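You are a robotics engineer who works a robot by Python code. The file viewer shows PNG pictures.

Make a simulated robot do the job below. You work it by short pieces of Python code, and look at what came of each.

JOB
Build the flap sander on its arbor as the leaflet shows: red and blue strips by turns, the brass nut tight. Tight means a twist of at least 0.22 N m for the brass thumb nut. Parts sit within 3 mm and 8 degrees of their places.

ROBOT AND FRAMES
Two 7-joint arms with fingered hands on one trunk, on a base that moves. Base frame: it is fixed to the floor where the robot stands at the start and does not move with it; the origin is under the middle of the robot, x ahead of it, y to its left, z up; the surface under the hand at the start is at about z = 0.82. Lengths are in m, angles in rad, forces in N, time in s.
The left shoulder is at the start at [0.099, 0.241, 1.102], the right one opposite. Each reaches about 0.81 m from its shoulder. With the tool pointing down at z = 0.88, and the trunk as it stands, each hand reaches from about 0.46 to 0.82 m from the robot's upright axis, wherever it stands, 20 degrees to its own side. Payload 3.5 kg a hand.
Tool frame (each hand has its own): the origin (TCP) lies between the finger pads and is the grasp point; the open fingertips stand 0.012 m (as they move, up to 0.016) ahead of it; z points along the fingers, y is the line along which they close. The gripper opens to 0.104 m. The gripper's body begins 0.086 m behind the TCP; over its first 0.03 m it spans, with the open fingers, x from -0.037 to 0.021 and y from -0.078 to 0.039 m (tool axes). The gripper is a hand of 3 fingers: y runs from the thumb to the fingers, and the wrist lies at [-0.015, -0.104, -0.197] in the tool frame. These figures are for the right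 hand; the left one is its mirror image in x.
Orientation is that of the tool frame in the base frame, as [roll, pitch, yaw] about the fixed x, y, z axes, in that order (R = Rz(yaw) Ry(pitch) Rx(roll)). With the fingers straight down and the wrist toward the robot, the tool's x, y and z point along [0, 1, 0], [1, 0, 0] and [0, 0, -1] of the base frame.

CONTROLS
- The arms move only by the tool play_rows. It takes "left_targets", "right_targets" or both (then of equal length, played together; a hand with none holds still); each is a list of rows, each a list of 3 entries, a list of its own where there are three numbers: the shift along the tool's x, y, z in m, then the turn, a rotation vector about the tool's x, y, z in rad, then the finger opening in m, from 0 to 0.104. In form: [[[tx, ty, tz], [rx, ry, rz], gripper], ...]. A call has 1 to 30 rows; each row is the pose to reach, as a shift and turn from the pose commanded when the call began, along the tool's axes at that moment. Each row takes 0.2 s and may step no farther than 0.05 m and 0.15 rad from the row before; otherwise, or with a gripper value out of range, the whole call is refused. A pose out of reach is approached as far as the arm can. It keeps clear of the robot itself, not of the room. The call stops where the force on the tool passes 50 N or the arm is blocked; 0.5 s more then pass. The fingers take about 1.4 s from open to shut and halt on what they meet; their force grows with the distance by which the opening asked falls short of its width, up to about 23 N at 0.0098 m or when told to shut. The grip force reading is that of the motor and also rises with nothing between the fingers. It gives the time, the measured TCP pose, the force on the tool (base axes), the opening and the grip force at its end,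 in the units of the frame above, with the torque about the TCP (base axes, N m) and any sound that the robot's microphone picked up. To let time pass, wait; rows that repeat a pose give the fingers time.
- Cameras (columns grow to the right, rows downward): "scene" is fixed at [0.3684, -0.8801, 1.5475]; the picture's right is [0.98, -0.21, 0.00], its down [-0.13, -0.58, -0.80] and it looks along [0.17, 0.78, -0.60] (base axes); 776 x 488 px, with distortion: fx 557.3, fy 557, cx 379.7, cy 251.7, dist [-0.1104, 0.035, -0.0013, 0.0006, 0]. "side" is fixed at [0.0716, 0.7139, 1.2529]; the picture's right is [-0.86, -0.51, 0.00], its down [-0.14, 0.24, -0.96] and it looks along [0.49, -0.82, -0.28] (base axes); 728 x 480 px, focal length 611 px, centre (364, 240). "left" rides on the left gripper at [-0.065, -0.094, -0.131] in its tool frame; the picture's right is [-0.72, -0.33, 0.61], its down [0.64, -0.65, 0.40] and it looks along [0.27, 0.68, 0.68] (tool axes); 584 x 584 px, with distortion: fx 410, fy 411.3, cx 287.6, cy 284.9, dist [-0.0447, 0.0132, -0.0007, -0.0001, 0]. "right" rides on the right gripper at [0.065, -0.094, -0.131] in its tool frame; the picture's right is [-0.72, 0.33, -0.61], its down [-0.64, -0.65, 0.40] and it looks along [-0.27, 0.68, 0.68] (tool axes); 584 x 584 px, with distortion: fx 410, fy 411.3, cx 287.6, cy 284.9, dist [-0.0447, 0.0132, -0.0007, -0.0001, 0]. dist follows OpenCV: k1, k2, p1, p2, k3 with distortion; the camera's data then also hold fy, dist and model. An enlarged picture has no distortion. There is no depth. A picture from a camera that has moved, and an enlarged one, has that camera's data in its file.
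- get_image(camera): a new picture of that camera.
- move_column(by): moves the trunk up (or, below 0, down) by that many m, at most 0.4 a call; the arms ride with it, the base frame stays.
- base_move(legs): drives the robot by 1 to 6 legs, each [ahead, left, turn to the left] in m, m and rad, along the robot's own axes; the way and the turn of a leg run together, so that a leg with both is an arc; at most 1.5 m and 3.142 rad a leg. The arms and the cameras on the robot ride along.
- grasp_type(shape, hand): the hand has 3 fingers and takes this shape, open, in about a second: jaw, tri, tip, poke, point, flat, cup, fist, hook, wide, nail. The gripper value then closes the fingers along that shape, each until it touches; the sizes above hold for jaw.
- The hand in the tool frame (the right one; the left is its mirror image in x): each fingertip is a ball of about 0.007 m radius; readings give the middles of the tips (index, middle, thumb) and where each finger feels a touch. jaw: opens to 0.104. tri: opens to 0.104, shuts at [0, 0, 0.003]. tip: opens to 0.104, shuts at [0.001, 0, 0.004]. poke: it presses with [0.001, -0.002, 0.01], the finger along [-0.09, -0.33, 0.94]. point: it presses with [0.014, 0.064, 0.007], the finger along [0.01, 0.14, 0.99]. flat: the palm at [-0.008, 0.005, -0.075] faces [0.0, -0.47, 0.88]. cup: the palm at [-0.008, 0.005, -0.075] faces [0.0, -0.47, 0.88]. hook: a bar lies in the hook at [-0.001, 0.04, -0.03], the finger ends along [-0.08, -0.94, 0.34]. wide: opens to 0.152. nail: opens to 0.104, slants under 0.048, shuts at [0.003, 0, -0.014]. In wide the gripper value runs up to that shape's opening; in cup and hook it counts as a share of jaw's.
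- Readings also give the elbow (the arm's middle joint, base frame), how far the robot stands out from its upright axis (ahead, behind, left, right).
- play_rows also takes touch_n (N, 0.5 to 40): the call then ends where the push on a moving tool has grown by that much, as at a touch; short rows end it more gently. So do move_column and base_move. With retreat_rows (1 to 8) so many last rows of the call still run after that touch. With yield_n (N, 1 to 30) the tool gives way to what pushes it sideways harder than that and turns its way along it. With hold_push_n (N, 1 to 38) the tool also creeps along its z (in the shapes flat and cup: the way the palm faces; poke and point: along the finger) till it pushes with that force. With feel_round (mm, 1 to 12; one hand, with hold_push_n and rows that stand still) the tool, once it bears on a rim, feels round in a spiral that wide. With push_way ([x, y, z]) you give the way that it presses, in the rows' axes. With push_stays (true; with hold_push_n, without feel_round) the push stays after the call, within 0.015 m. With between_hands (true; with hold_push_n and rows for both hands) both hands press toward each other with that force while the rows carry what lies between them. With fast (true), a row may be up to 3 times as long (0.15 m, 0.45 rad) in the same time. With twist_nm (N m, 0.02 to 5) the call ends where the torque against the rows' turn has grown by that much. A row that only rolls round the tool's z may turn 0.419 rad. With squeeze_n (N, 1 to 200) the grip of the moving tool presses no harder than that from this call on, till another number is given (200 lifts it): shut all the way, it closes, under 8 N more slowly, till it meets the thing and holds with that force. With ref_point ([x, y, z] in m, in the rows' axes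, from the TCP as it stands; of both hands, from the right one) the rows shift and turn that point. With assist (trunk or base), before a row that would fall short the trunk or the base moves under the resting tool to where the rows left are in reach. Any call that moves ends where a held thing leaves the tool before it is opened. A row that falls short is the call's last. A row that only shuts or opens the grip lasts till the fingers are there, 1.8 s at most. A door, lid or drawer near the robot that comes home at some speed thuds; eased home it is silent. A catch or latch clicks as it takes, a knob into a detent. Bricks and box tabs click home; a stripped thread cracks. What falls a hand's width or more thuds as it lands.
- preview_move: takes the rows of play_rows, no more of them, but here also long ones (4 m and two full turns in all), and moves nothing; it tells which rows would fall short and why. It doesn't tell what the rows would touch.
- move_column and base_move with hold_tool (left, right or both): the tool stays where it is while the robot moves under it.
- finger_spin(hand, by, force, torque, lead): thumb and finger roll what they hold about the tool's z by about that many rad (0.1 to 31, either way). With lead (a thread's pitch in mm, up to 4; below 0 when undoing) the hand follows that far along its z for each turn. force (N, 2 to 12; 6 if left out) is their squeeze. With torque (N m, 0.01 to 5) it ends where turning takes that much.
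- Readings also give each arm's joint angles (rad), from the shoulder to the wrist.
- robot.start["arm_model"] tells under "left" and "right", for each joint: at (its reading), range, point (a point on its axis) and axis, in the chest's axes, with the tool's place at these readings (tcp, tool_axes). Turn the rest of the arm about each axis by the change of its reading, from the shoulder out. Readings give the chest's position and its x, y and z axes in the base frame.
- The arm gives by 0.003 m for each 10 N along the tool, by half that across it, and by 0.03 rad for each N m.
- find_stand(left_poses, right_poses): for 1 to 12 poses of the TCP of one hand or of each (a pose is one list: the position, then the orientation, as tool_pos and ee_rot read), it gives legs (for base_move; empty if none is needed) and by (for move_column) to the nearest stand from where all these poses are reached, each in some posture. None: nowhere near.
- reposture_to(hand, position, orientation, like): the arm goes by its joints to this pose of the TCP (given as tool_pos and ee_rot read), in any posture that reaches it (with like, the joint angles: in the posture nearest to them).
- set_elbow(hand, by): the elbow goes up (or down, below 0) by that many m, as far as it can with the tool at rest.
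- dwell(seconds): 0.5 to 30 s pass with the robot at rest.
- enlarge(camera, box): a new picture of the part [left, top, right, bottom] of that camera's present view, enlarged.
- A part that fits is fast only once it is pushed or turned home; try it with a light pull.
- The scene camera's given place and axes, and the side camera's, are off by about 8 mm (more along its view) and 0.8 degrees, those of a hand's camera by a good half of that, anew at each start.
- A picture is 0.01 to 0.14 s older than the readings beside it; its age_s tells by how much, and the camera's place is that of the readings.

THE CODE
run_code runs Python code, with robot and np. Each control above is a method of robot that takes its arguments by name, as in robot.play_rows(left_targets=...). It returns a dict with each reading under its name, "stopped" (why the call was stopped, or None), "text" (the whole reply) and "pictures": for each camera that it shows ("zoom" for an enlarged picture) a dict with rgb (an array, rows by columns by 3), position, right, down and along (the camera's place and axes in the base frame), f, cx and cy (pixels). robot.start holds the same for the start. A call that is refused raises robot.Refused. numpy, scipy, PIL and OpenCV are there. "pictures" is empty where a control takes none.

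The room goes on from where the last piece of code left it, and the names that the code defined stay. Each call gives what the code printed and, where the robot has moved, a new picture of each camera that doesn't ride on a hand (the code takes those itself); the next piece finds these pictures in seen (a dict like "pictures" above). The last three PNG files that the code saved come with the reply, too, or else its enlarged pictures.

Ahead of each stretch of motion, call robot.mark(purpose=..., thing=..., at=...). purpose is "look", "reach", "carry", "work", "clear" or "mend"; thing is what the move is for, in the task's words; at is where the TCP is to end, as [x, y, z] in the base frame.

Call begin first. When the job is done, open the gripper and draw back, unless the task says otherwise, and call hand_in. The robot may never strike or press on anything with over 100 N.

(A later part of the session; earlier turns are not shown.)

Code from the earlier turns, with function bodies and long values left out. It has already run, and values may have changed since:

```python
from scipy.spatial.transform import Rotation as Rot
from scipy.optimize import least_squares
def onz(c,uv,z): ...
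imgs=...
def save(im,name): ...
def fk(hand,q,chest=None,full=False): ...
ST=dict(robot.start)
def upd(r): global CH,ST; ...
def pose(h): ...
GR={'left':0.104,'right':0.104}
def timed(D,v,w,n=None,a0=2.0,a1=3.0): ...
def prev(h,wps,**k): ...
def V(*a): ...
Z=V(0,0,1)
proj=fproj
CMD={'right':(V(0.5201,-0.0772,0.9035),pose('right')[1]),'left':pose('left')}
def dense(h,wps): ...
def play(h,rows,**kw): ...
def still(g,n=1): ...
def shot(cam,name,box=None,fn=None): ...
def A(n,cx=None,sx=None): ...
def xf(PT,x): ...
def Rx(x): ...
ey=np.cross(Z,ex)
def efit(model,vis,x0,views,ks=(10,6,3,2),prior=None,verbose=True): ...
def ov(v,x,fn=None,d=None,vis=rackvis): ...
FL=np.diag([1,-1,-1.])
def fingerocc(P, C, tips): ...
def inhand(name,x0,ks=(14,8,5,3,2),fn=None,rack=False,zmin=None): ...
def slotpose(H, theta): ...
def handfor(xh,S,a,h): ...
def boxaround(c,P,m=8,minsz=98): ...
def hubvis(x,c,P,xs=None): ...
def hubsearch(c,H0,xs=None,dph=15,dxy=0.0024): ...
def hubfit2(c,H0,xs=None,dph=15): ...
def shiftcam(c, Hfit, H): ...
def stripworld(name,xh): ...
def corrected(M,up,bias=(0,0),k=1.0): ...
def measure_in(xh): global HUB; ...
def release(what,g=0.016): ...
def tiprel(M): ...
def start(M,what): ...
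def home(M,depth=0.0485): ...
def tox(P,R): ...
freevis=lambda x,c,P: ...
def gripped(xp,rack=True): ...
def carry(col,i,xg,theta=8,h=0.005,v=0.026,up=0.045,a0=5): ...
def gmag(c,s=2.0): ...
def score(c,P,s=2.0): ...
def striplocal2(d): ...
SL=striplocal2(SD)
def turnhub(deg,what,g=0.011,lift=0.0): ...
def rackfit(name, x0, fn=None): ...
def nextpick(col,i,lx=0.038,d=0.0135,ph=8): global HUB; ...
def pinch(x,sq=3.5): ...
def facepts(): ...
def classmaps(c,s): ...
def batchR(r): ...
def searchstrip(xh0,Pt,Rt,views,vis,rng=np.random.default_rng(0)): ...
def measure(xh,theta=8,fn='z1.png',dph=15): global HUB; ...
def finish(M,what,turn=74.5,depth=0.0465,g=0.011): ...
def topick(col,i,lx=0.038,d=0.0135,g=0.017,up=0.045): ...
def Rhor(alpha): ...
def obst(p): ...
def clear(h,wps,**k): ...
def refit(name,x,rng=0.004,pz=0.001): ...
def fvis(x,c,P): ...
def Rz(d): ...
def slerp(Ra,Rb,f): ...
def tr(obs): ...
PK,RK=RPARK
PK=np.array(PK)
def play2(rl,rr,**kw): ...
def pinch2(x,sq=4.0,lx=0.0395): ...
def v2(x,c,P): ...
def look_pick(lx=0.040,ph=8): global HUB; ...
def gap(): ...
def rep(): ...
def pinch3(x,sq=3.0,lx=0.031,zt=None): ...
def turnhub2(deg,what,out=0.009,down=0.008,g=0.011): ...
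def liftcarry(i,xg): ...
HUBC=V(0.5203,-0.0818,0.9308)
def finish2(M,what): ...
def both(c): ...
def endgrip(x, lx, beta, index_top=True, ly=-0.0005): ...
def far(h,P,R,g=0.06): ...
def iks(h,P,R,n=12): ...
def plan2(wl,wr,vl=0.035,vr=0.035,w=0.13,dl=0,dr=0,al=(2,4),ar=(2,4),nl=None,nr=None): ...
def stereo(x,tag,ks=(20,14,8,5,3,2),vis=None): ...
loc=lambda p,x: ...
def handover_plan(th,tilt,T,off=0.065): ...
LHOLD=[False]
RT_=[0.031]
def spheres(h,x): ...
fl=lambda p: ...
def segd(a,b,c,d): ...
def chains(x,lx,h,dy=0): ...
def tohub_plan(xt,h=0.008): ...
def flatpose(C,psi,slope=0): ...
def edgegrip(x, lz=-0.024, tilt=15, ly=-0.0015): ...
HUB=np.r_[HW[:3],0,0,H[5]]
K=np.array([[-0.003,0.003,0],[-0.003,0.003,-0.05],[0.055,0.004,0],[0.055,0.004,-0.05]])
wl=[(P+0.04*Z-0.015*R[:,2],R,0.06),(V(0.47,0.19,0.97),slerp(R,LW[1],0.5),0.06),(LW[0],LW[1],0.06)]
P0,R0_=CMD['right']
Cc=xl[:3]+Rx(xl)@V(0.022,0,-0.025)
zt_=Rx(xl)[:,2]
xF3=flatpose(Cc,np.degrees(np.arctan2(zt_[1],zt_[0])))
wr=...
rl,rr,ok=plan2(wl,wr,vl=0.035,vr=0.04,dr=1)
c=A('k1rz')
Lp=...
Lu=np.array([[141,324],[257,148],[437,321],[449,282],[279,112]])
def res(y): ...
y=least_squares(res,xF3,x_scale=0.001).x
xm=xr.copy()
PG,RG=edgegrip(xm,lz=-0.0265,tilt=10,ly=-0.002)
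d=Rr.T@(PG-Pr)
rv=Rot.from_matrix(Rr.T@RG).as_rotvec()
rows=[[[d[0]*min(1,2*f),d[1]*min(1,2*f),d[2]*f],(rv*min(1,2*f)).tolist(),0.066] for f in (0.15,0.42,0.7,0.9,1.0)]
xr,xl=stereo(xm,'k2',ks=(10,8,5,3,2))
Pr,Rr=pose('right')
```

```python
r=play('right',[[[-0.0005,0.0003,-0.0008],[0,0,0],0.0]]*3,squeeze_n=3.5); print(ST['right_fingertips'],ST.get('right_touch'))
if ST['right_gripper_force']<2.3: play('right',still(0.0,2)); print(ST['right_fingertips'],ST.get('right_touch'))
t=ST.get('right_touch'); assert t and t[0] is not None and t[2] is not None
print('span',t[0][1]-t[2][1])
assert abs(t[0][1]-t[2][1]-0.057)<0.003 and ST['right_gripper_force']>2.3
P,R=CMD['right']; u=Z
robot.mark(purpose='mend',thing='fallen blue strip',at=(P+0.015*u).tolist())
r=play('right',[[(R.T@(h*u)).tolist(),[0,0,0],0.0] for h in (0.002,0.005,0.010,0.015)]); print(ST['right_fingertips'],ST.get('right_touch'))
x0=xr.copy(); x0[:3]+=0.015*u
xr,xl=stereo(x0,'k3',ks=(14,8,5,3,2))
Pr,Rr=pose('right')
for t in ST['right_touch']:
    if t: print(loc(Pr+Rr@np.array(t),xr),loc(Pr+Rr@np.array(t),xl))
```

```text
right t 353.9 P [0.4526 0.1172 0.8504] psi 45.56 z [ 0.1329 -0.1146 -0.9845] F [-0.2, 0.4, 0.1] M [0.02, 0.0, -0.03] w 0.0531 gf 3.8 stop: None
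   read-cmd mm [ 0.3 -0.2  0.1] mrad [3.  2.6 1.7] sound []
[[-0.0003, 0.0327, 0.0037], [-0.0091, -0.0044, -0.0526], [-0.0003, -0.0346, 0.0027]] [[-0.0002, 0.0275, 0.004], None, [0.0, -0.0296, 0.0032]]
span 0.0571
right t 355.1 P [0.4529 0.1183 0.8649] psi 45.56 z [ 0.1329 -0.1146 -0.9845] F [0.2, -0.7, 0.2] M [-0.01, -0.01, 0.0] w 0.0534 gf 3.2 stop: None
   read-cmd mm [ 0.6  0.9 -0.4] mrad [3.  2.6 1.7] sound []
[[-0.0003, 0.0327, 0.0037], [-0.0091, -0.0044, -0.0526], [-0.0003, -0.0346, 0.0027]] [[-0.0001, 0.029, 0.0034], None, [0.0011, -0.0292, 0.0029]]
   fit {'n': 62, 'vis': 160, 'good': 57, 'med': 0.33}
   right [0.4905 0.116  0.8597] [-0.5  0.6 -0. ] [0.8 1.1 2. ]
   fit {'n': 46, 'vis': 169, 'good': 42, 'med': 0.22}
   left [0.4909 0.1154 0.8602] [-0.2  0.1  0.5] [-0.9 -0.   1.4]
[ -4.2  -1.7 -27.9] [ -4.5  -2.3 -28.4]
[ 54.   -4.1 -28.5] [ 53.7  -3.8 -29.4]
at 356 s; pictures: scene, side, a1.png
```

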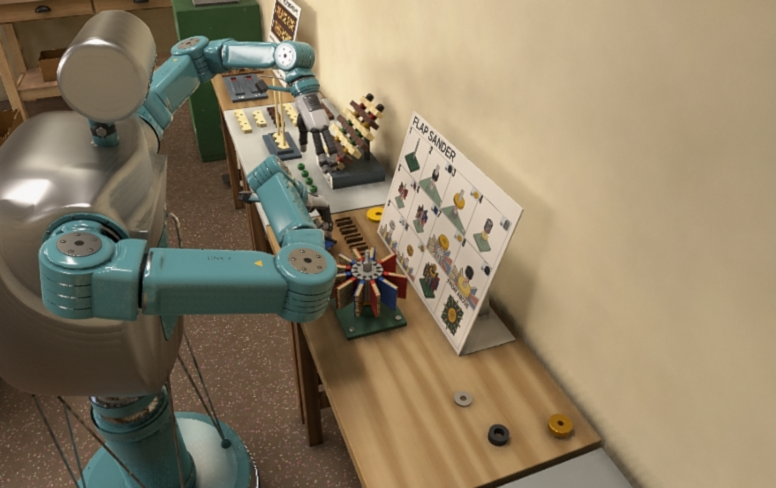

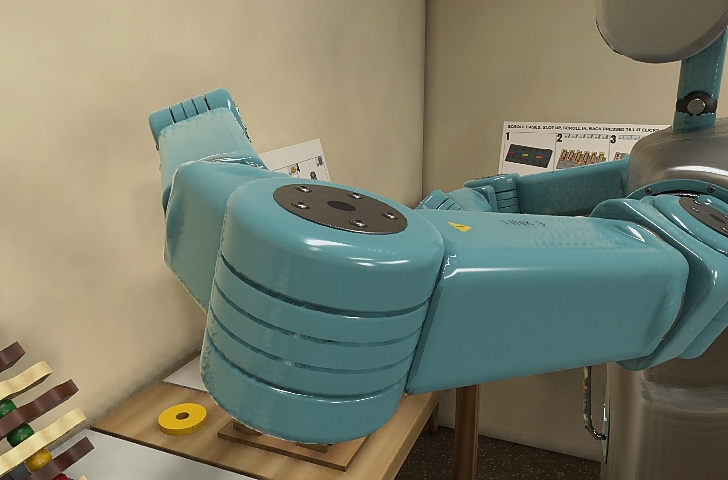

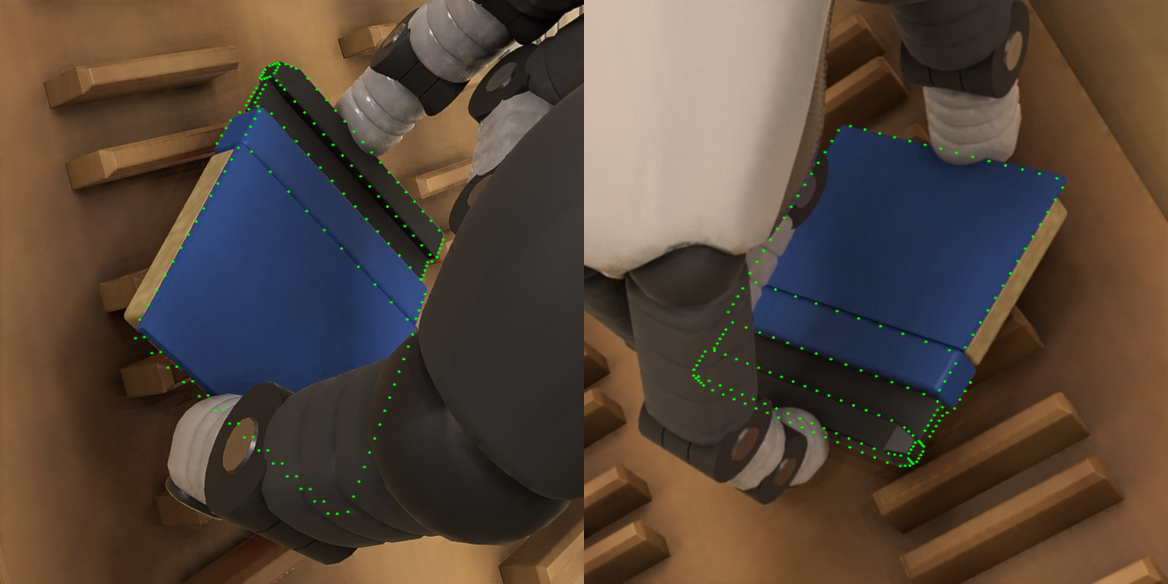

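```python
xs=(xr+xl)/2; SIN=(Rr.T@(xs[:3]-Pr),Rr.T@Rx(xs)); print(SIN)
RT_[0]=0.034
def handover_plan2(th,tilt,T,off=0.055,lx=0.031):
    Rs=Rz(th)@Rot.from_rotvec([-np.radians(tilt),0,0]).as_matrix(); RH=Rs@SIN[1].T
    P,R=CMD['right']
    Rp=Rot.from_rotvec(R[:,1]*np.radians(40)).as_matrix()@R
    if (Rp@SIN[1])[2,2]<0: Rp=Rot.from_rotvec(-R[:,1]*np.radians(40)).as_matrix()@R
    wr=[(P+V(0.012,0.005,0.04),slerp(R,Rp,0.5)),((P+T)/2+V(0.01,0,0.02),slerp(Rp,RH,0.3)),(T,slerp(Rp,RH,0.8)),(T,RH)]
    O=T+RH@SIN[0]; RL=Rs@FL; TL=O+Rs@V(lx,0,0.0035-0.016)
    P,R=CMD['left']; E=TL+off*Rs[:,2]
    wl=[(P+V(0,0.02,0.08),slerp(R,RL,0.4),0.03),(E+0.04*Rs[:,2]+V(0,0.02,0),RL,0.016),(E,RL,0.016)]
    print('total turn',np.degrees(np.linalg.norm(Rot.from_matrix(RH@CMD['right'][1].T).as_rotvec())),'wrist',np.round(T+RH@V(-0.015,-0.104,-0.197),3),'cam',np.round(T+RH@V(0.065,-0.094,-0.131),3))
    for o in iks('right',T,RH,3)[:1]: print('    R',round(o[0],2),np.round(o[1],2),np.round(o[2],2))
    for o in iks('left',TL,RL,3)[:1]: print('    L',round(o[0],2),np.round(o[1],2),np.round(o[2],2))
    n=len(timed(dense('right',wr),0.022,0.11,None,3,4))
    return plan2(wl,wr,nl=n+1,nr=n,ar=(3,4),al=(3,4))+(wr,wl)
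for a in ((-25,35,V(0.485,0.15,1.01)),(-35,35,V(0.49,0.15,1.0)),(-35,45,V(0.49,0.15,0.99)),(-45,45,V(0.50,0.15,0.99))): out=handover_plan2(*a)
```

```text
(array([-0.0275,  0.0245,  0.0102]), array([[ 0.013 ,  0.1668, -0.9859],
       [-0.9996,  0.0277, -0.0085],
       [ 0.0259,  0.9856,  0.1671]]))
total turn 117.66807208524837 wrist [ 0.501 -0.049  1.11 ] cam [ 0.505 -0.023  1.01 ]
    R 0.57 [ 1.34  0.16 -0.94  1.6   1.77 -1.08 -1.96] [ 0.38 -0.27  0.99]
    L 0.24 [ 1.61  0.75 -1.19  1.24  2.62 -1.62 -1.38] [0.33 0.43 1.07]
rows {'left': 26, 'right': 25}
every row is in reach
   clearance {'wheel': (np.float64(0.222), 'fingers'), 'arbor': (np.float64(0.265), 'fingers'), 'leaflet': (np.float64(0.103), 'palm'), 'table': (np.float64(0.191), 'fingers')}
   clearance {'wheel': (np.float64(0.058), 'cam'), 'arbor': (np.float64(0.044), 'cam'), 'leaflet': (np.float64(0.125), 'fingers'), 'table': (np.float64(0.055), 'fingers')}
   hands apart (0.054, 'ltip', 'tip') 25
total turn 109.29330224271558 wrist [ 0.471 -0.049  1.1  ] cam [ 0.48  -0.024  1.   ]
    R 0.66 [ 1.4   0.26 -1.1   1.73  1.64 -0.82 -1.72] [ 0.38 -0.29  1.  ]
    L 0.15 [ 1.62  0.58 -1.17  1.    2.57 -1.86 -1.47] [0.36 0.38 1.07]
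rows {'left': 25, 'right': 24}
every row is in reach
   clearance {'wheel': (np.float64(0.222), 'fingers'), 'arbor': (np.float64(0.257), 'fingers'), 'leaflet': (np.float64(0.073), 'flange'), 'table': (np.float64(0.191), 'fingers')}
   clearance {'wheel': (np.float64(0.049), 'cam'), 'arbor': (np.float64(0.048), 'cam'), 'leaflet': (np.float64(0.125), 'fingers'), 'table': (np.float64(0.055), 'fingers')}
   hands apart (0.054, 'ltip', 'tip') 24
total turn 106.1421673215012 wrist [ 0.483 -0.032  1.119] cam [ 0.481 -0.022  1.015]
    R 0.61 [ 1.47  0.21 -1.12  1.64  1.67 -0.96 -1.62] [ 0.39 -0.28  1.02]
    L 0.09 [ 1.53  0.54 -1.11  0.88  2.65 -1.92 -1.52] [0.36 0.37 1.05]
rows {'left': 24, 'right': 23}
left hand would fall short: row 19, 20, 21, 22, 23, 24 (row 19: joint 5, 6 at its end (1 is at the shoulder); short by 0.01 m and 0.052 rad; the last pose is in reach with the trunk moved by -0.1 m; with assist the robot looks for a place from which the rows are in reach)
   clearance {'wheel': (np.float64(0.222), 'fingers'), 'arbor': (np.float64(0.262), 'fingers'), 'leaflet': (np.float64(0.067), 'palm'), 'table': (np.float64(0.191), 'fingers')}
   clearance {'wheel': (np.float64(0.065), 'cam'), 'arbor': (np.float64(0.056), 'cam'), 'leaflet': (np.float64(0.125), 'fingers'), 'table': (np.float64(0.055), 'fingers')}
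   hands apart (0.054, 'ltip', 'tip') 23
total turn 97.40787733572196 wrist [ 0.461 -0.028  1.119] cam [ 0.462 -0.018  1.015]
    R 0.67 [ 1.61  0.27 -1.31  1.73  1.54 -0.74 -1.31] [ 0.39 -0.29  1.06]
rows {'left': 23, 'right': 22}
left hand would fall short: row 16, 17, 18, 19, 20, 21, 22, 23 (row 16: joint 5, 6 at its end (1 is at the shoulder); short by 0.01 m and 0.07 rad; no clear posture reaches the last pose from here; it does with the base 0.1 m ahead and 0.0 to the left; it does with the tool turned by [0.07, -0.454, 0.262] rad about the base axes; with assist the robot looks for a place from which the rows are in reach)
   clearance {'wheel': (np.float64(0.221), 'fingers'), 'arbor': (np.float64(0.257), 'fingers'), 'leaflet': (np.float64(0.035), 'palm'), 'table': (np.float64(0.191), 'fingers')}
   clearance {'wheel': (np.float64(0.066), 'cam'), 'arbor': (np.float64(0.07), 'cam'), 'leaflet': (np.float64(0.125), 'fingers'), 'table': (np.float64(0.055), 'fingers')}
   hands apart (0.054, 'ltip', 'tip') 22
at 363 s; pictures: scene, side
```

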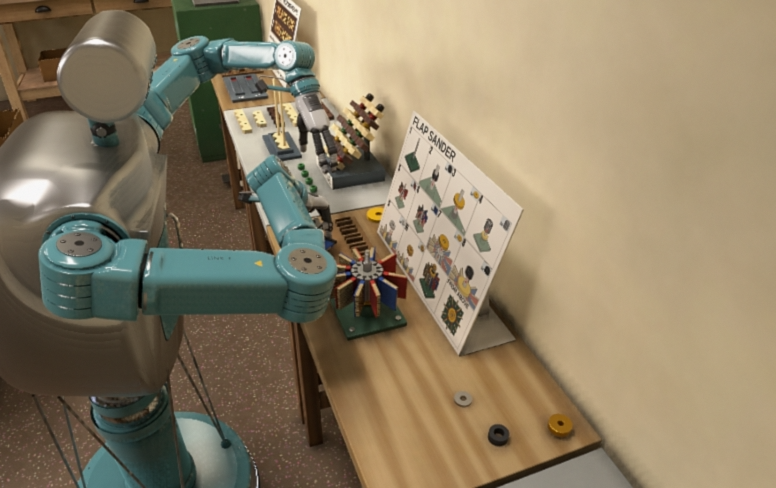

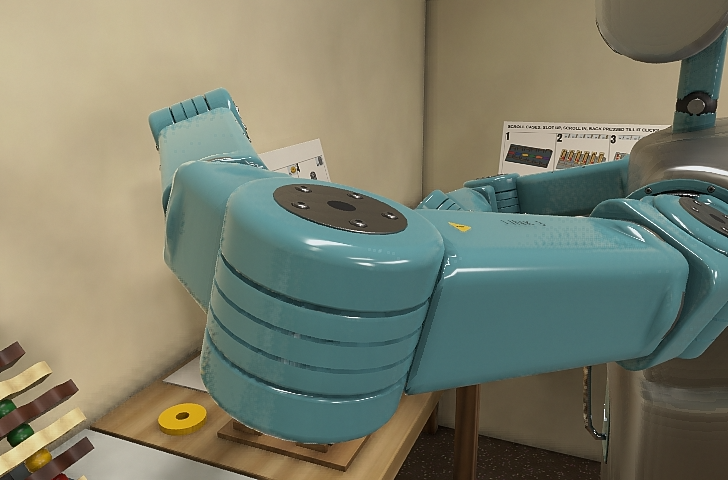

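```python
old=imgs['k3rz'][1]['rgb']
b=np.array(boxaround(A('k3r'),xf(SL,x0)[0],25),float)
shot('right','k4rz',b); new=imgs['k4rz'][1]['rgb']; c=A('k4rz')
y=efit(lambda x,c:xf(SL,x),fvis,xr,[c],ks=(8,5,3,2),prior=lambda q:np.r_[(q[:3]-xr[:3])/0.002,(q[3:]-xr[3:])/0.03]); print(np.round(1000*(y-xr)[:3],2),np.round(np.degrees(y-xr)[3:],2))
save(np.hstack([old,new]),'a1.png')
```

```text
fit {'n': 58, 'vis': 160, 'good': 54, 'med': 0.24}
[ 0.2   0.23 -0.21] [-0.45  0.55  0.05]
at 365 s; pictures: a1.png
```

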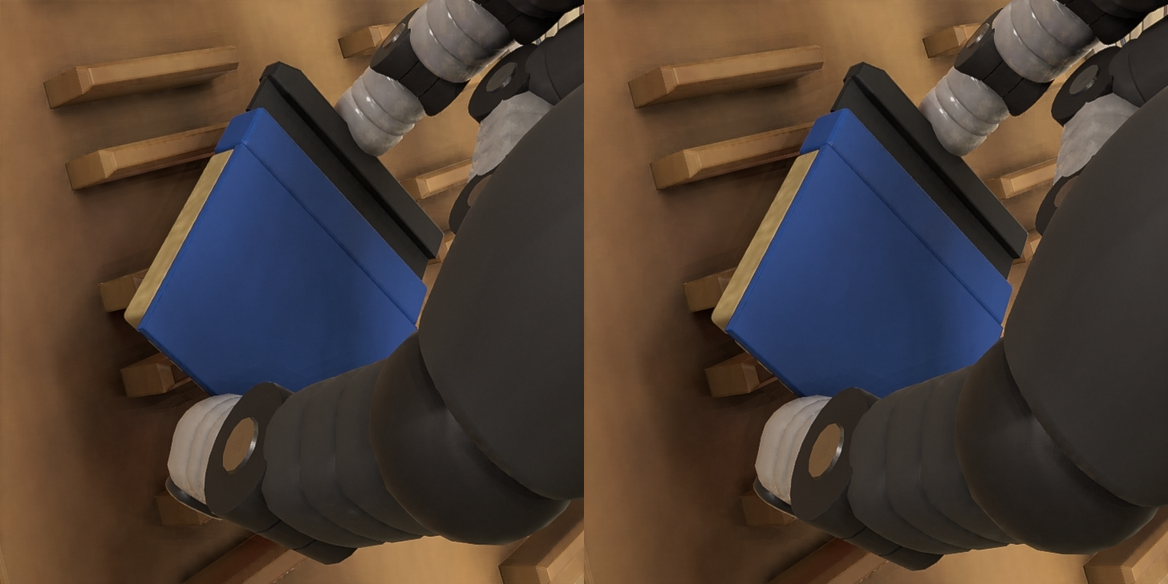

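```python
rl,rr,ok,wr,wl=handover_plan2(-22,33,V(0.482,0.15,1.005)); assert ok
robot.mark(purpose='mend',thing='fallen blue strip, handed to the left hand',at=[0.482,0.15,1.005])
r=play2(rl,rr); print(ST['right_fingertips'],ST.get('right_touch'),ST['right_joint angles'],ST['right_elbow'],ST['left_fingertips'])
Pr,Rr=pose('right'); x0=tox(Pr+Rr@SIN[0],Rr@SIN[1])
xr,xl=stereo(x0,'k5'); save(imgs['k5l'][1]['rgb'],'a2.png')
```

```text
total turn 120.76864015981788 wrist [ 0.507 -0.051  1.099] cam [ 0.511 -0.021  0.999]
    R 0.68 [ 2.    0.28 -1.87  1.57 -0.05  0.6   0.31] [ 0.39 -0.3   1.16]
    L 0.26 [ 1.62  0.81 -1.22  1.33  2.61 -1.54 -1.35] [0.32 0.44 1.08]
rows {'left': 27, 'right': 26}
every row is in reach
   clearance {'wheel': (np.float64(0.222), 'fingers'), 'arbor': (np.float64(0.262), 'fingers'), 'leaflet': (np.float64(0.112), 'palm'), 'table': (np.float64(0.191), 'fingers')}
   clearance {'wheel': (np.float64(0.047), 'cam'), 'arbor': (np.float64(0.039), 'cam'), 'leaflet': (np.float64(0.125), 'fingers'), 'table': (np.float64(0.055), 'fingers')}
   hands apart (0.054, 'ltip', 'tip') 26
left t 372.8 P [0.501  0.189  1.0595] psi -111.65 z [-0.2048 -0.4998 -0.8416] F [0.2, -0.1, -1.1] M [0.0, 0.0, -0.01] w 0.0173 gf 0.1 stop: None
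   read-cmd mm [-3.4  0.7 -1.8] mrad [6.8 2.6 3. ] sound []
right t 372.8 P [0.4835 0.1509 1.0054] psi 156.98 z [ 0.3669  0.8392 -0.4014] F [0.5, -0.1, 0.0] M [-0.03, -0.02, 0.0] w 0.0526 gf 2.9 stop: None
   read-cmd mm [1.5 0.9 0.4] mrad [-5.3  0.8  0.6] sound []
[[-0.0003, 0.0327, 0.0037], [-0.0092, -0.0044, -0.0536], [-0.0003, -0.0346, 0.0027]] [[-0.0006, 0.0287, 0.0043], None, [-0.0003, -0.0293, 0.0034]] [2.194, 0.197, -2.133, 1.566, 0.449, 0.646, -0.04] [0.3828, -0.2771, 1.2053] [[-0.0058, 0.0148, 0.0042], [0.0108, 0.0156, 0.0041], [0.0002, -0.0155, 0.003]]
   fit {'n': 65, 'vis': 159, 'good': 58, 'med': 0.31}
   right [0.4692 0.1778 1.0253] [ 0.7 -1.7 -0.6] [-1.8  0.4 -1.3]
   fit {'n': 65, 'vis': 146, 'good': 64, 'med': 0.18}
   left [0.4673 0.1787 1.025 ] [-1.1 -0.7 -0.9] [-2.1  0.5 -1.5]
at 373 s; pictures: scene, side, a1.png, a2.png
```

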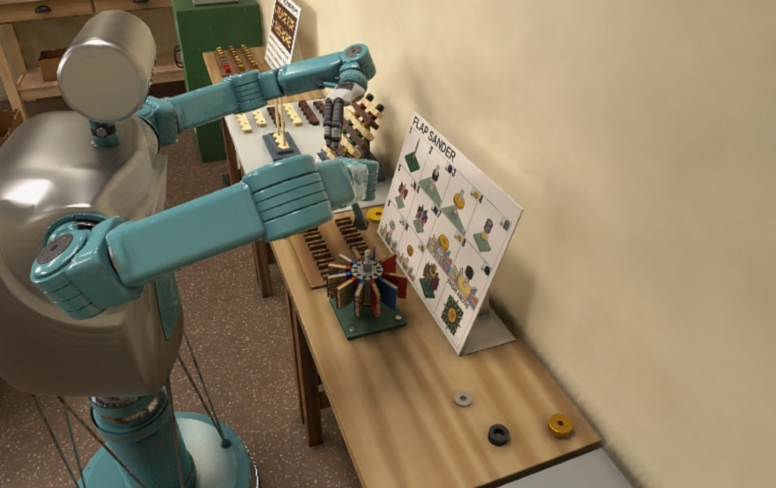

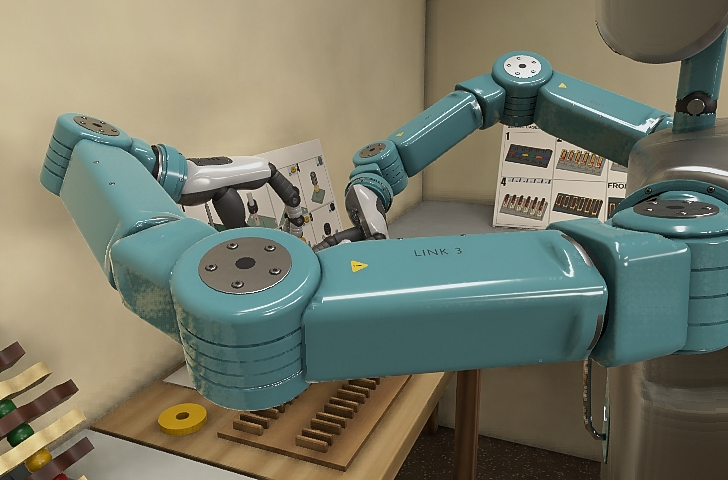

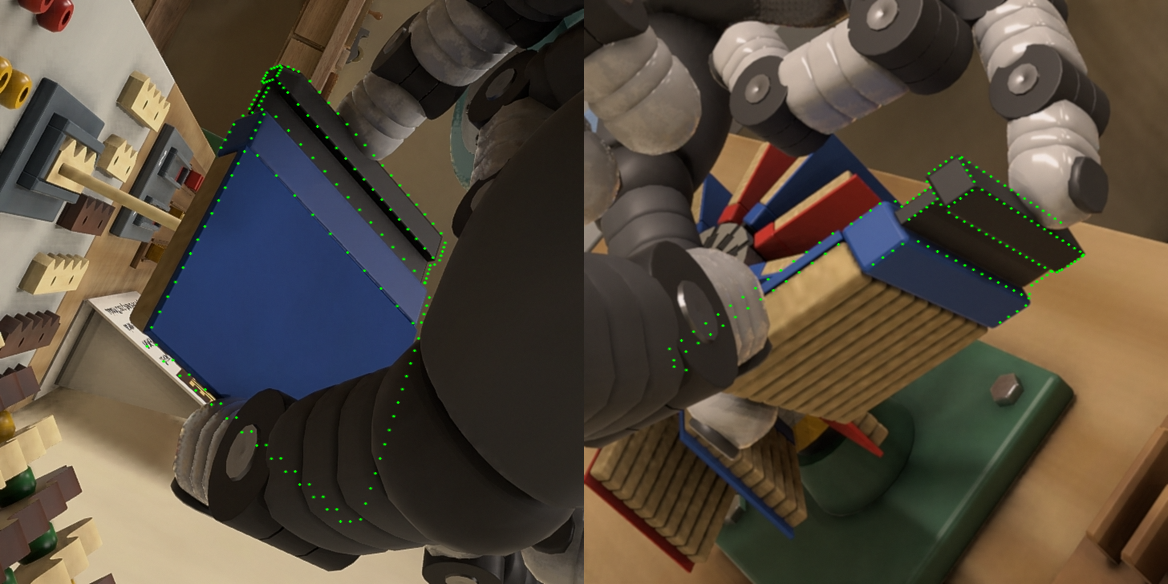

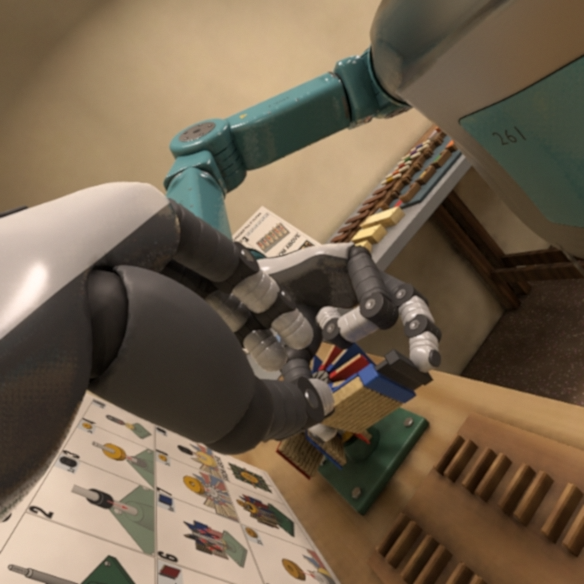

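```python
def chains2(x,lx,h,dy=0):
    Pr,Rr=pose('right'); T=lambda p:Rx(x).T@(Pr+Rr@np.array(p)-x[:3])
    Rc_={'Rth':[T((0,-0.0346,0.0027)),T((0,-0.040,-0.018)),T((0,-0.04,-0.05))],'Rmid':[T((-0.013,0.04,-0.06)),T((-0.013,0.026,-0.0306)),T((-0.011,-0.0015,-0.038))]}
    o=V(lx,dy,0.0035-0.016+h)
    Lc={'Lidx':[o+V(-0.006,-0.0153,-0.004),o+V(-0.006,-0.0235,0.0094),o+V(-0.008,-0.032,0.034)],'Lmid':[o+V(0.011,-0.0153,-0.004),o+V(0.011,-0.0235,0.0094),o+V(0.012,-0.032,0.034)]}
    return {a+b:round(1000*(min(segd(A_[i],A_[i+1],B_[j],B_[j+1]) for i in range(len(A_)-1) for j in range(len(B_)-1))-0.0155),1) for a,A_ in Rc_.items() for b,B_ in Lc.items()}
for lx in (0.031,0.033):
    R_=[chains2(xr,lx,h) for h in np.arange(0,0.05,0.004)]; print(lx,{k:float(min(r[k] for r in R_)) for k in R_[0]})
Pl,Rl=pose('left'); xh0=tox(FL@Rl.T@(xl[:3]-Pl),FL@Rl.T@Rx(xl)); print(xh0, np.degrees(xh0[3:]))
xh0r=tox(FL@Rl.T@(xr[:3]-Pl),FL@Rl.T@Rx(xr)); print(xh0r, np.degrees(xh0r[3:]))
```

```text
0.031 {'RthLidx': 21.6, 'RthLmid': 6.9, 'RmidLidx': 11.7, 'RmidLmid': 17.5}
0.033 {'RthLidx': 19.8, 'RthLmid': 5.4, 'RmidLidx': 12.2, 'RmidLmid': 18.6}
[-0.0273  0.0001 -0.0411 -0.0479 -0.0087 -0.0331] [-2.7435 -0.4986 -1.8974]
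[-0.0252 -0.0002 -0.0409 -0.0419 -0.0092 -0.0298] [-2.3993 -0.5281 -1.7067]
at 373 s; pictures: none, as the robot has not moved
```

```python
x_=xh0.copy(); x_[3:]=(xh0[3:]+xh0r[3:])/2
Rn=Rx(x_); Pn=FL@(x_[:3]-Rn@V(-0.0315,0,0.0128)); rv=Rot.from_matrix(FL@Rn@FL).as_rotvec(); zn=(FL@Rn@FL)[:,2]; L=Pn@zn; lat=Pn-L*zn; print(L,lat)
rows=[[(lat*min(1,3*f)+L*f*zn).tolist(),(rv*min(1,3*f)).tolist(),0.016] for f in (0.12,0.35,0.6,0.8,0.94,1.0)]
t=robot.preview_move(left_targets=rows)['text']; assert 'every row is in reach' in t,t
r=play('left',rows,touch_n=2.5); print(ST['left_fingertips'],ST.get('left_touch'),ST.get('right_touch'))
shot('left','g3',[230,230,450,450]); xh,im=inhand('g3',V(-0.0315,0,0.0128,0,0,0),fn='a2.png')
```

```text
0.05360386559669964 [ 0.0038 -0.001   0.    ]
left t 375.5 P [0.4942 0.16   1.0158] psi -113.78 z [-0.2107 -0.5423 -0.8134] F [-0.1, -0.3, -0.1] M [0.02, 0.01, 0.0] w 0.0173 gf 0.1 stop: None
   read-cmd mm [-2.8  1.5 -1.3] mrad [1.7 4.4 4.5] sound []
[[-0.0058, 0.0148, 0.0042], [0.0108, 0.0156, 0.0041], [0.0002, -0.0155, 0.003]] None [[-0.0001, 0.0276, 0.0042], None, [0.0004, -0.0287, 0.0032]]
   fit {'n': 55, 'vis': 128, 'good': 52, 'med': 0.35}
   in hand mm [-31.78   1.18  12.92] deg [-0.03  0.22  0.3 ]
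at 375 s; pictures: scene, side, a2.png
```

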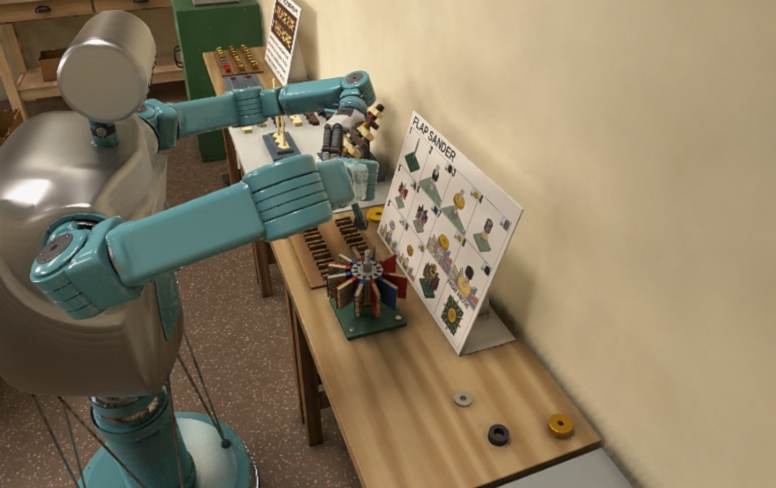

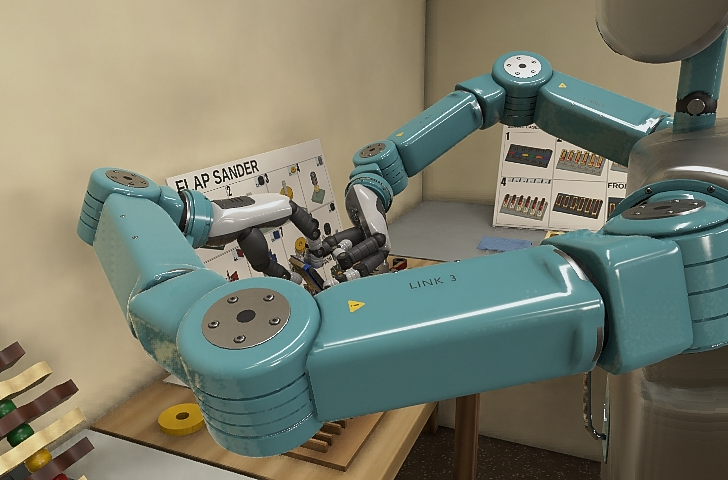

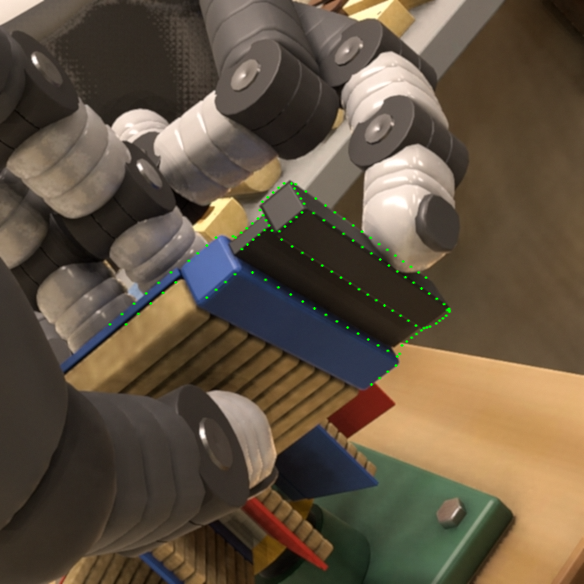

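```python
play('left',[[[0,-0.0005,0],[0,0,0],0.0]]*3,squeeze_n=3); rep(); print(ST.get('right_touch'))
if ST['left_gripper_force']<2: play('left',still(0.0,2)); rep()
t=ST.get('left_touch'); assert t and all(e is not None for e in t) and ST['left_gripper_force']>2
robot.mark(purpose='clear',thing='fallen blue strip',at=CMD['right'][0].tolist())
play('right',still(0.070,2)); print(ST['right_fingertips'],ST.get('right_touch')); rep()
shot('left','g4',[230,230,450,450]); xh,im=inhand('g4',V(-0.0315,0.001,0.0128,0,0.005,0),fn='a2.png')
xt=xh.copy(); xt[2]-=0.0004
a,S=slotpose(np.r_[HUBC,0,0,HUB[5]],8); T,RT=handfor(xt,S,a,0.007); print(np.degrees(a))
P,R=CMD['left']; zt=T[2]+0.018
wl=[(P-0.012*R[:,1]-0.008*R[:,2],R),(P+V(0.04,0.005,0.012),slerp(R,RT,0.4)),(V(0.57,0.08,zt+0.012),slerp(R,RT,0.9)),(V(0.572,0.0,zt+0.004),RT),(T+0.015*Z+0.004*ey,RT),(T,RT)]
P,R=CMD['right']
wr=[(P-0.05*R[:,2],R),(V(0.465,0.02,1.04),slerp(R,RK,0.3)),(V(0.475,-0.08,1.04),slerp(R,RK,0.6)),(V(0.495,-0.18,1.03),slerp(R,RK,0.9)),(PK,RK,0.06)]
LHOLD[0]=True; RT_[0]=0.042
rl,rr,ok=plan2(wl,wr,nl=25,al=(3,5),vr=0.04,w=0.135,dl=3)
LHOLD[0]=False
```

```text
left t 377.0 P [0.4957 0.1602 1.0154] psi -113.88 z [-0.2105 -0.5424 -0.8133] F [-0.5, 0.3, 0.9] M [-0.01, -0.05, -0.02] w 0.0022 gf 3.1 stop: None
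   read-cmd mm [-1.5  1.3 -1.4] mrad [1.3 3.5 3.5] sound []
   gap 19.9 [[-0.0058, 0.0091, 0.004], [0.0109, 0.0091, 0.005], [0.0001, -0.0108, 0.0043]] [[-0.0055, 0.0028, 0.0039], [0.0116, 0.0028, 0.005], [-0.0001, -0.0052, 0.0031]]
[[0.0005, 0.0274, 0.0038], None, [0.0011, -0.0285, 0.0028]]
right t 378.5 P [0.4836 0.1509 1.0055] psi 156.86 z [ 0.3686  0.8385 -0.4014] F [0.5, -0.4, 0.1] M [0.01, 0.01, 0.02] w 0.0693 gf 0.1 stop: None
   read-cmd mm [1.6 0.9 0.5] mrad [-5.3  0.8 -1.4] sound []
[[-0.0002, 0.042, 0.0035], [-0.0094, -0.0039, -0.0481], [0.0, -0.0434, 0.0029]] None
   gap 19.7 [[-0.0058, 0.0091, 0.004], [0.0112, 0.0087, 0.0044], [0.0001, -0.0108, 0.0043]] [[-0.0056, 0.0041, 0.0035], [0.0097, 0.0025, 0.0055], [0.0002, -0.0057, 0.0029]]
   fit {'n': 58, 'vis': 127, 'good': 57, 'med': 0.26}
   in hand mm [-31.85   0.18  12.24] deg [-3.41  0.44  4.57]
5.71355274158512
rows {'left': 28, 'right': 21}
right hand would fall short: row 17, 18, 19, 20, 21, 22, 23, 24, 25, 26, 27, 28 (row 17: joint 3, 7 at its end (1 is at the shoulder); short by 0.008 m and 0.052 rad; another posture of the arm reaches the last pose; with assist the robot looks for a place from which the rows are in reach)
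   clearance {'wheel': (np.float64(0.054), 'fingers'), 'arbor': (np.float64(0.046), 'fingers'), 'leaflet': (np.float64(0.062), 'flange'), 'table': (np.float64(0.163), 'fingers')}
   clearance {'wheel': (np.float64(0.05), 'cam'), 'arbor': (np.float64(0.03), 'cam'), 'leaflet': (np.float64(0.139), 'thumb'), 'table': (np.float64(0.159), 'cam')}
   hands apart (0.003, 'strip', 'tip') 0
at 379 s; pictures: scene, side, a2.png
```

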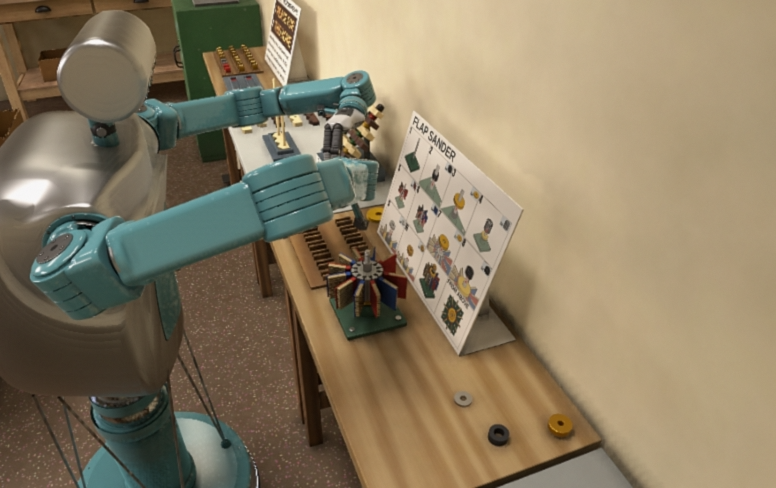

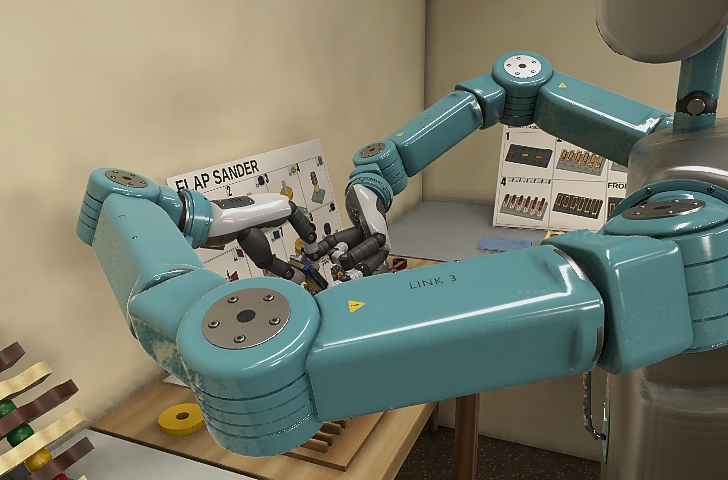

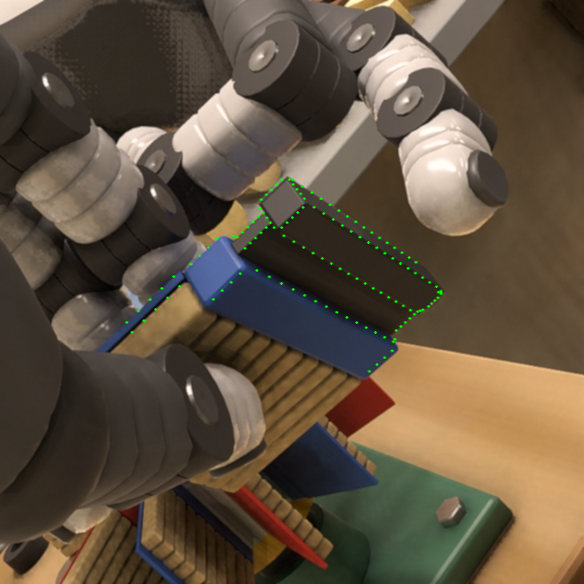

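```python
q0=np.array(ST['right_joint angles']); qp=np.array([1.562,1.145,-1.033,2.053,1.52,-1.274,0.195])
for f in np.linspace(0,1,8):
    p,R_=fk('right',q0+f*(qp-q0)); print(np.round(p,3),np.round(R_[:,2],2),np.round(R_[:,1],2))
P,R=CMD['right']
Rq=lambda f: fk('right',q0+f*(qp-q0))[1]
opts={
 'joint':[(P-0.045*R[:,2],R)]+[(fk('right',q0+f*(qp-q0))[0]+V(0,0,0.0),Rq(f)) for f in (0.3,0.5,0.75)]+[(PK,RK,0.06)],
 'early pitch':[(P-0.045*R[:,2],R),(V(0.47,0.06,1.02),Rq(0.35)),(V(0.48,-0.02,1.035),Rq(0.6)),(V(0.49,-0.14,1.04),Rq(0.85)),(PK,RK,0.06)],
 'early slerp':[(P-0.045*R[:,2],R),(V(0.47,0.07,1.01),slerp(R,RK,0.4)),(V(0.48,0.0,1.03),slerp(R,RK,0.7)),(V(0.49,-0.14,1.04),slerp(R,RK,0.95)),(PK,RK,0.06)]}
for k,w in opts.items():
    print(k); prev('right',w,v=0.04,w=0.135); clear('right',w)
```

```text
[0.482 0.15  1.005] [ 0.37  0.84 -0.4 ] [-0.92  0.39 -0.02]
[0.534 0.137 1.041] [ 0.56  0.74 -0.37] [-0.73  0.66  0.2 ]
[0.582 0.095 1.059] [ 0.69  0.58 -0.44] [-0.44  0.81  0.39]
[0.614 0.033 1.056] [ 0.7   0.42 -0.58] [-0.1   0.86  0.5 ]
[ 0.622 -0.038  1.039] [ 0.61  0.28 -0.74] [0.22 0.84 0.49]
[ 0.604 -0.109  1.016] [ 0.45  0.17 -0.88] [0.48 0.78 0.39]
[ 0.562 -0.177  0.994] [ 0.23  0.08 -0.97] [0.67 0.71 0.22]
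[ 0.501 -0.24   0.981] [-0. -0. -1.] [ 0.77  0.64 -0.  ]
joint
21 rows
every row is in reach
right fingertips at the last pose, as now bent (base frame): [[0.532, -0.213, 0.981], [0.503, -0.25, 1.033], [0.467, -0.268, 0.983]]
   clearance {'wheel': (np.float64(0.05), 'cam'), 'arbor': (np.float64(0.027), 'cam'), 'leaflet': (np.float64(0.074), 'fingers'), 'table': (np.float64(0.159), 'cam')}
early pitch
21 rows
every row is in reach
right fingertips at the last pose, as now bent (base frame): [[0.532, -0.213, 0.981], [0.503, -0.25, 1.033], [0.467, -0.268, 0.983]]
   clearance {'wheel': (np.float64(0.048), 'cam'), 'arbor': (np.float64(0.029), 'cam'), 'leaflet': (np.float64(0.139), 'thumb'), 'table': (np.float64(0.153), 'cam')}
early slerp
22 rows
every row is in reach
right fingertips at the last pose, as now bent (base frame): [[0.532, -0.213, 0.981], [0.503, -0.25, 1.033], [0.467, -0.268, 0.983]]
   clearance {'wheel': (np.float64(0.05), 'cam'), 'arbor': (np.float64(0.031), 'cam'), 'leaflet': (np.float64(0.139), 'thumb'), 'table': (np.float64(0.159), 'cam')}
at 379 s; pictures: scene, side
```

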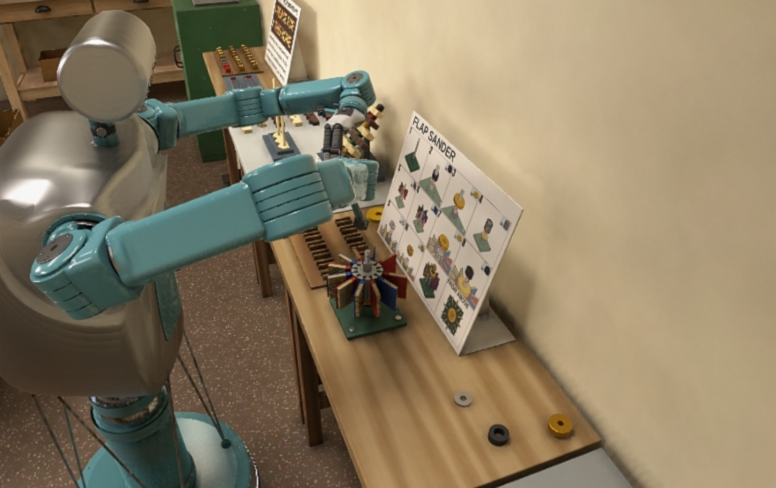

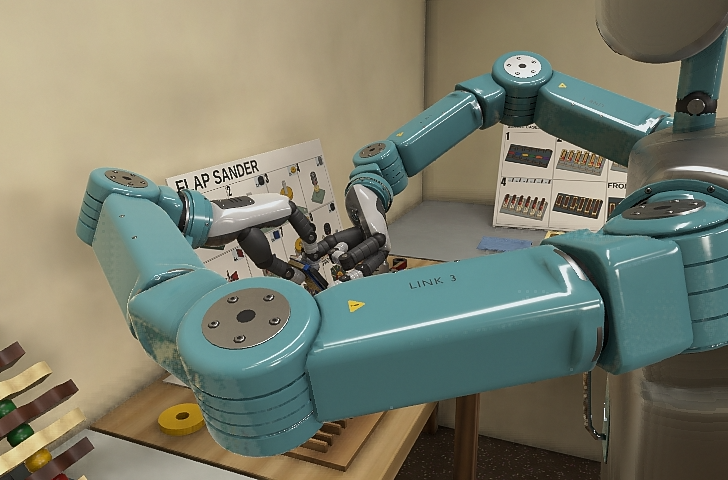

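```python
wr=opts['early pitch']; LHOLD[0]=True
rl,rr,ok=plan2(wl,wr,nl=24,al=(3,5),vr=0.04,w=0.135,dl=5)
def state(h,row): return np.r_[CMD[h][0]+CMD[h][1]@np.array(row[0]),row[1]]
D=[min(round(float(np.linalg.norm(p-q)-r-s),3) for p,r,n in spheres('left',state('left',a)) for q,s,m in spheres('right',state('right',b))) for a,b in zip(rl,rr)]; print(D)
LHOLD[0]=False
assert ok and min(D[3:])>0.02
robot.mark(purpose='carry',thing='blue strip 3',at=(T-0.04*Z).tolist())
r=play2(rl,rr); rep(); assert not r['stopped']
print(ST['right_joint angles'])
M=measure(xt,dph=3)
```

```text
rows {'left': 29, 'right': 22}
every row is in reach
   clearance {'wheel': (np.float64(0.054), 'fingers'), 'arbor': (np.float64(0.046), 'fingers'), 'leaflet': (np.float64(0.062), 'flange'), 'table': (np.float64(0.163), 'fingers')}
   clearance {'wheel': (np.float64(0.048), 'cam'), 'arbor': (np.float64(0.029), 'cam'), 'leaflet': (np.float64(0.139), 'thumb'), 'table': (np.float64(0.153), 'cam')}
   hands apart (0.003, 'strip', 'tip') 0
[0.003, 0.025, 0.036, 0.04, 0.038, 0.038, 0.044, 0.05, 0.056, 0.062, 0.067, 0.073, 0.08, 0.088, 0.098, 0.11, 0.124, 0.138, 0.148, 0.15, 0.145, 0.132, 0.115, 0.098, 0.084, 0.073, 0.067, 0.064, 0.064]
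left t 384.7 P [ 0.5705 -0.0783  0.9745] psi -88.94 z [ 0.008   0.0567 -0.9984] F [-0.3, 0.8, 0.8] M [0.01, -0.03, 0.03] w 0.0032 gf 2.9 stop: None
   read-cmd mm [-2.7  0.2 -1.6] mrad [-2.8 -1.3 -1.8] sound []
right t 384.7 P [ 0.4999 -0.2408  0.9841] psi 40.00 z [-0.0019 -0.0003 -1.    ] F [0.6, 0.0, 0.2] M [0.0, -0.01, 0.04] w 0.0601 gf 0.1 stop: None
   read-cmd mm [-0.1 -0.8 -0.9] mrad [-0.3  1.9  0.1] sound []
   gap 20.3 [[-0.0058, 0.0091, 0.004], [0.0112, 0.0087, 0.0044], [-0.0005, -0.0114, 0.0039]] [[-0.0059, 0.0043, 0.0038], [0.0099, 0.0016, 0.0041], [-0.0004, -0.0053, 0.0032]]
[1.602, 1.157, -1.068, 2.053, 1.536, -1.262, 0.192]
   fit {'n': 261, 'vis': 297, 'good': 261, 'med': 0.08}
   fit {'n': 185, 'vis': 292, 'good': 185, 'med': 0.42}
   stereo {'n': 171, 'vis': 308, 'good': 163, 'med': 0.14} tries 1 hub phase 5.65
   TIP [-0.04 -0.89  6.68] ROT [ 1.91 -0.37  2.13] in hand [-31.8  -2.8  10.4] [-1.3  0.3  6.9] hub in cmd [520.5 -81.9 929.6]
at 385 s; pictures: scene, side, z1.png
```

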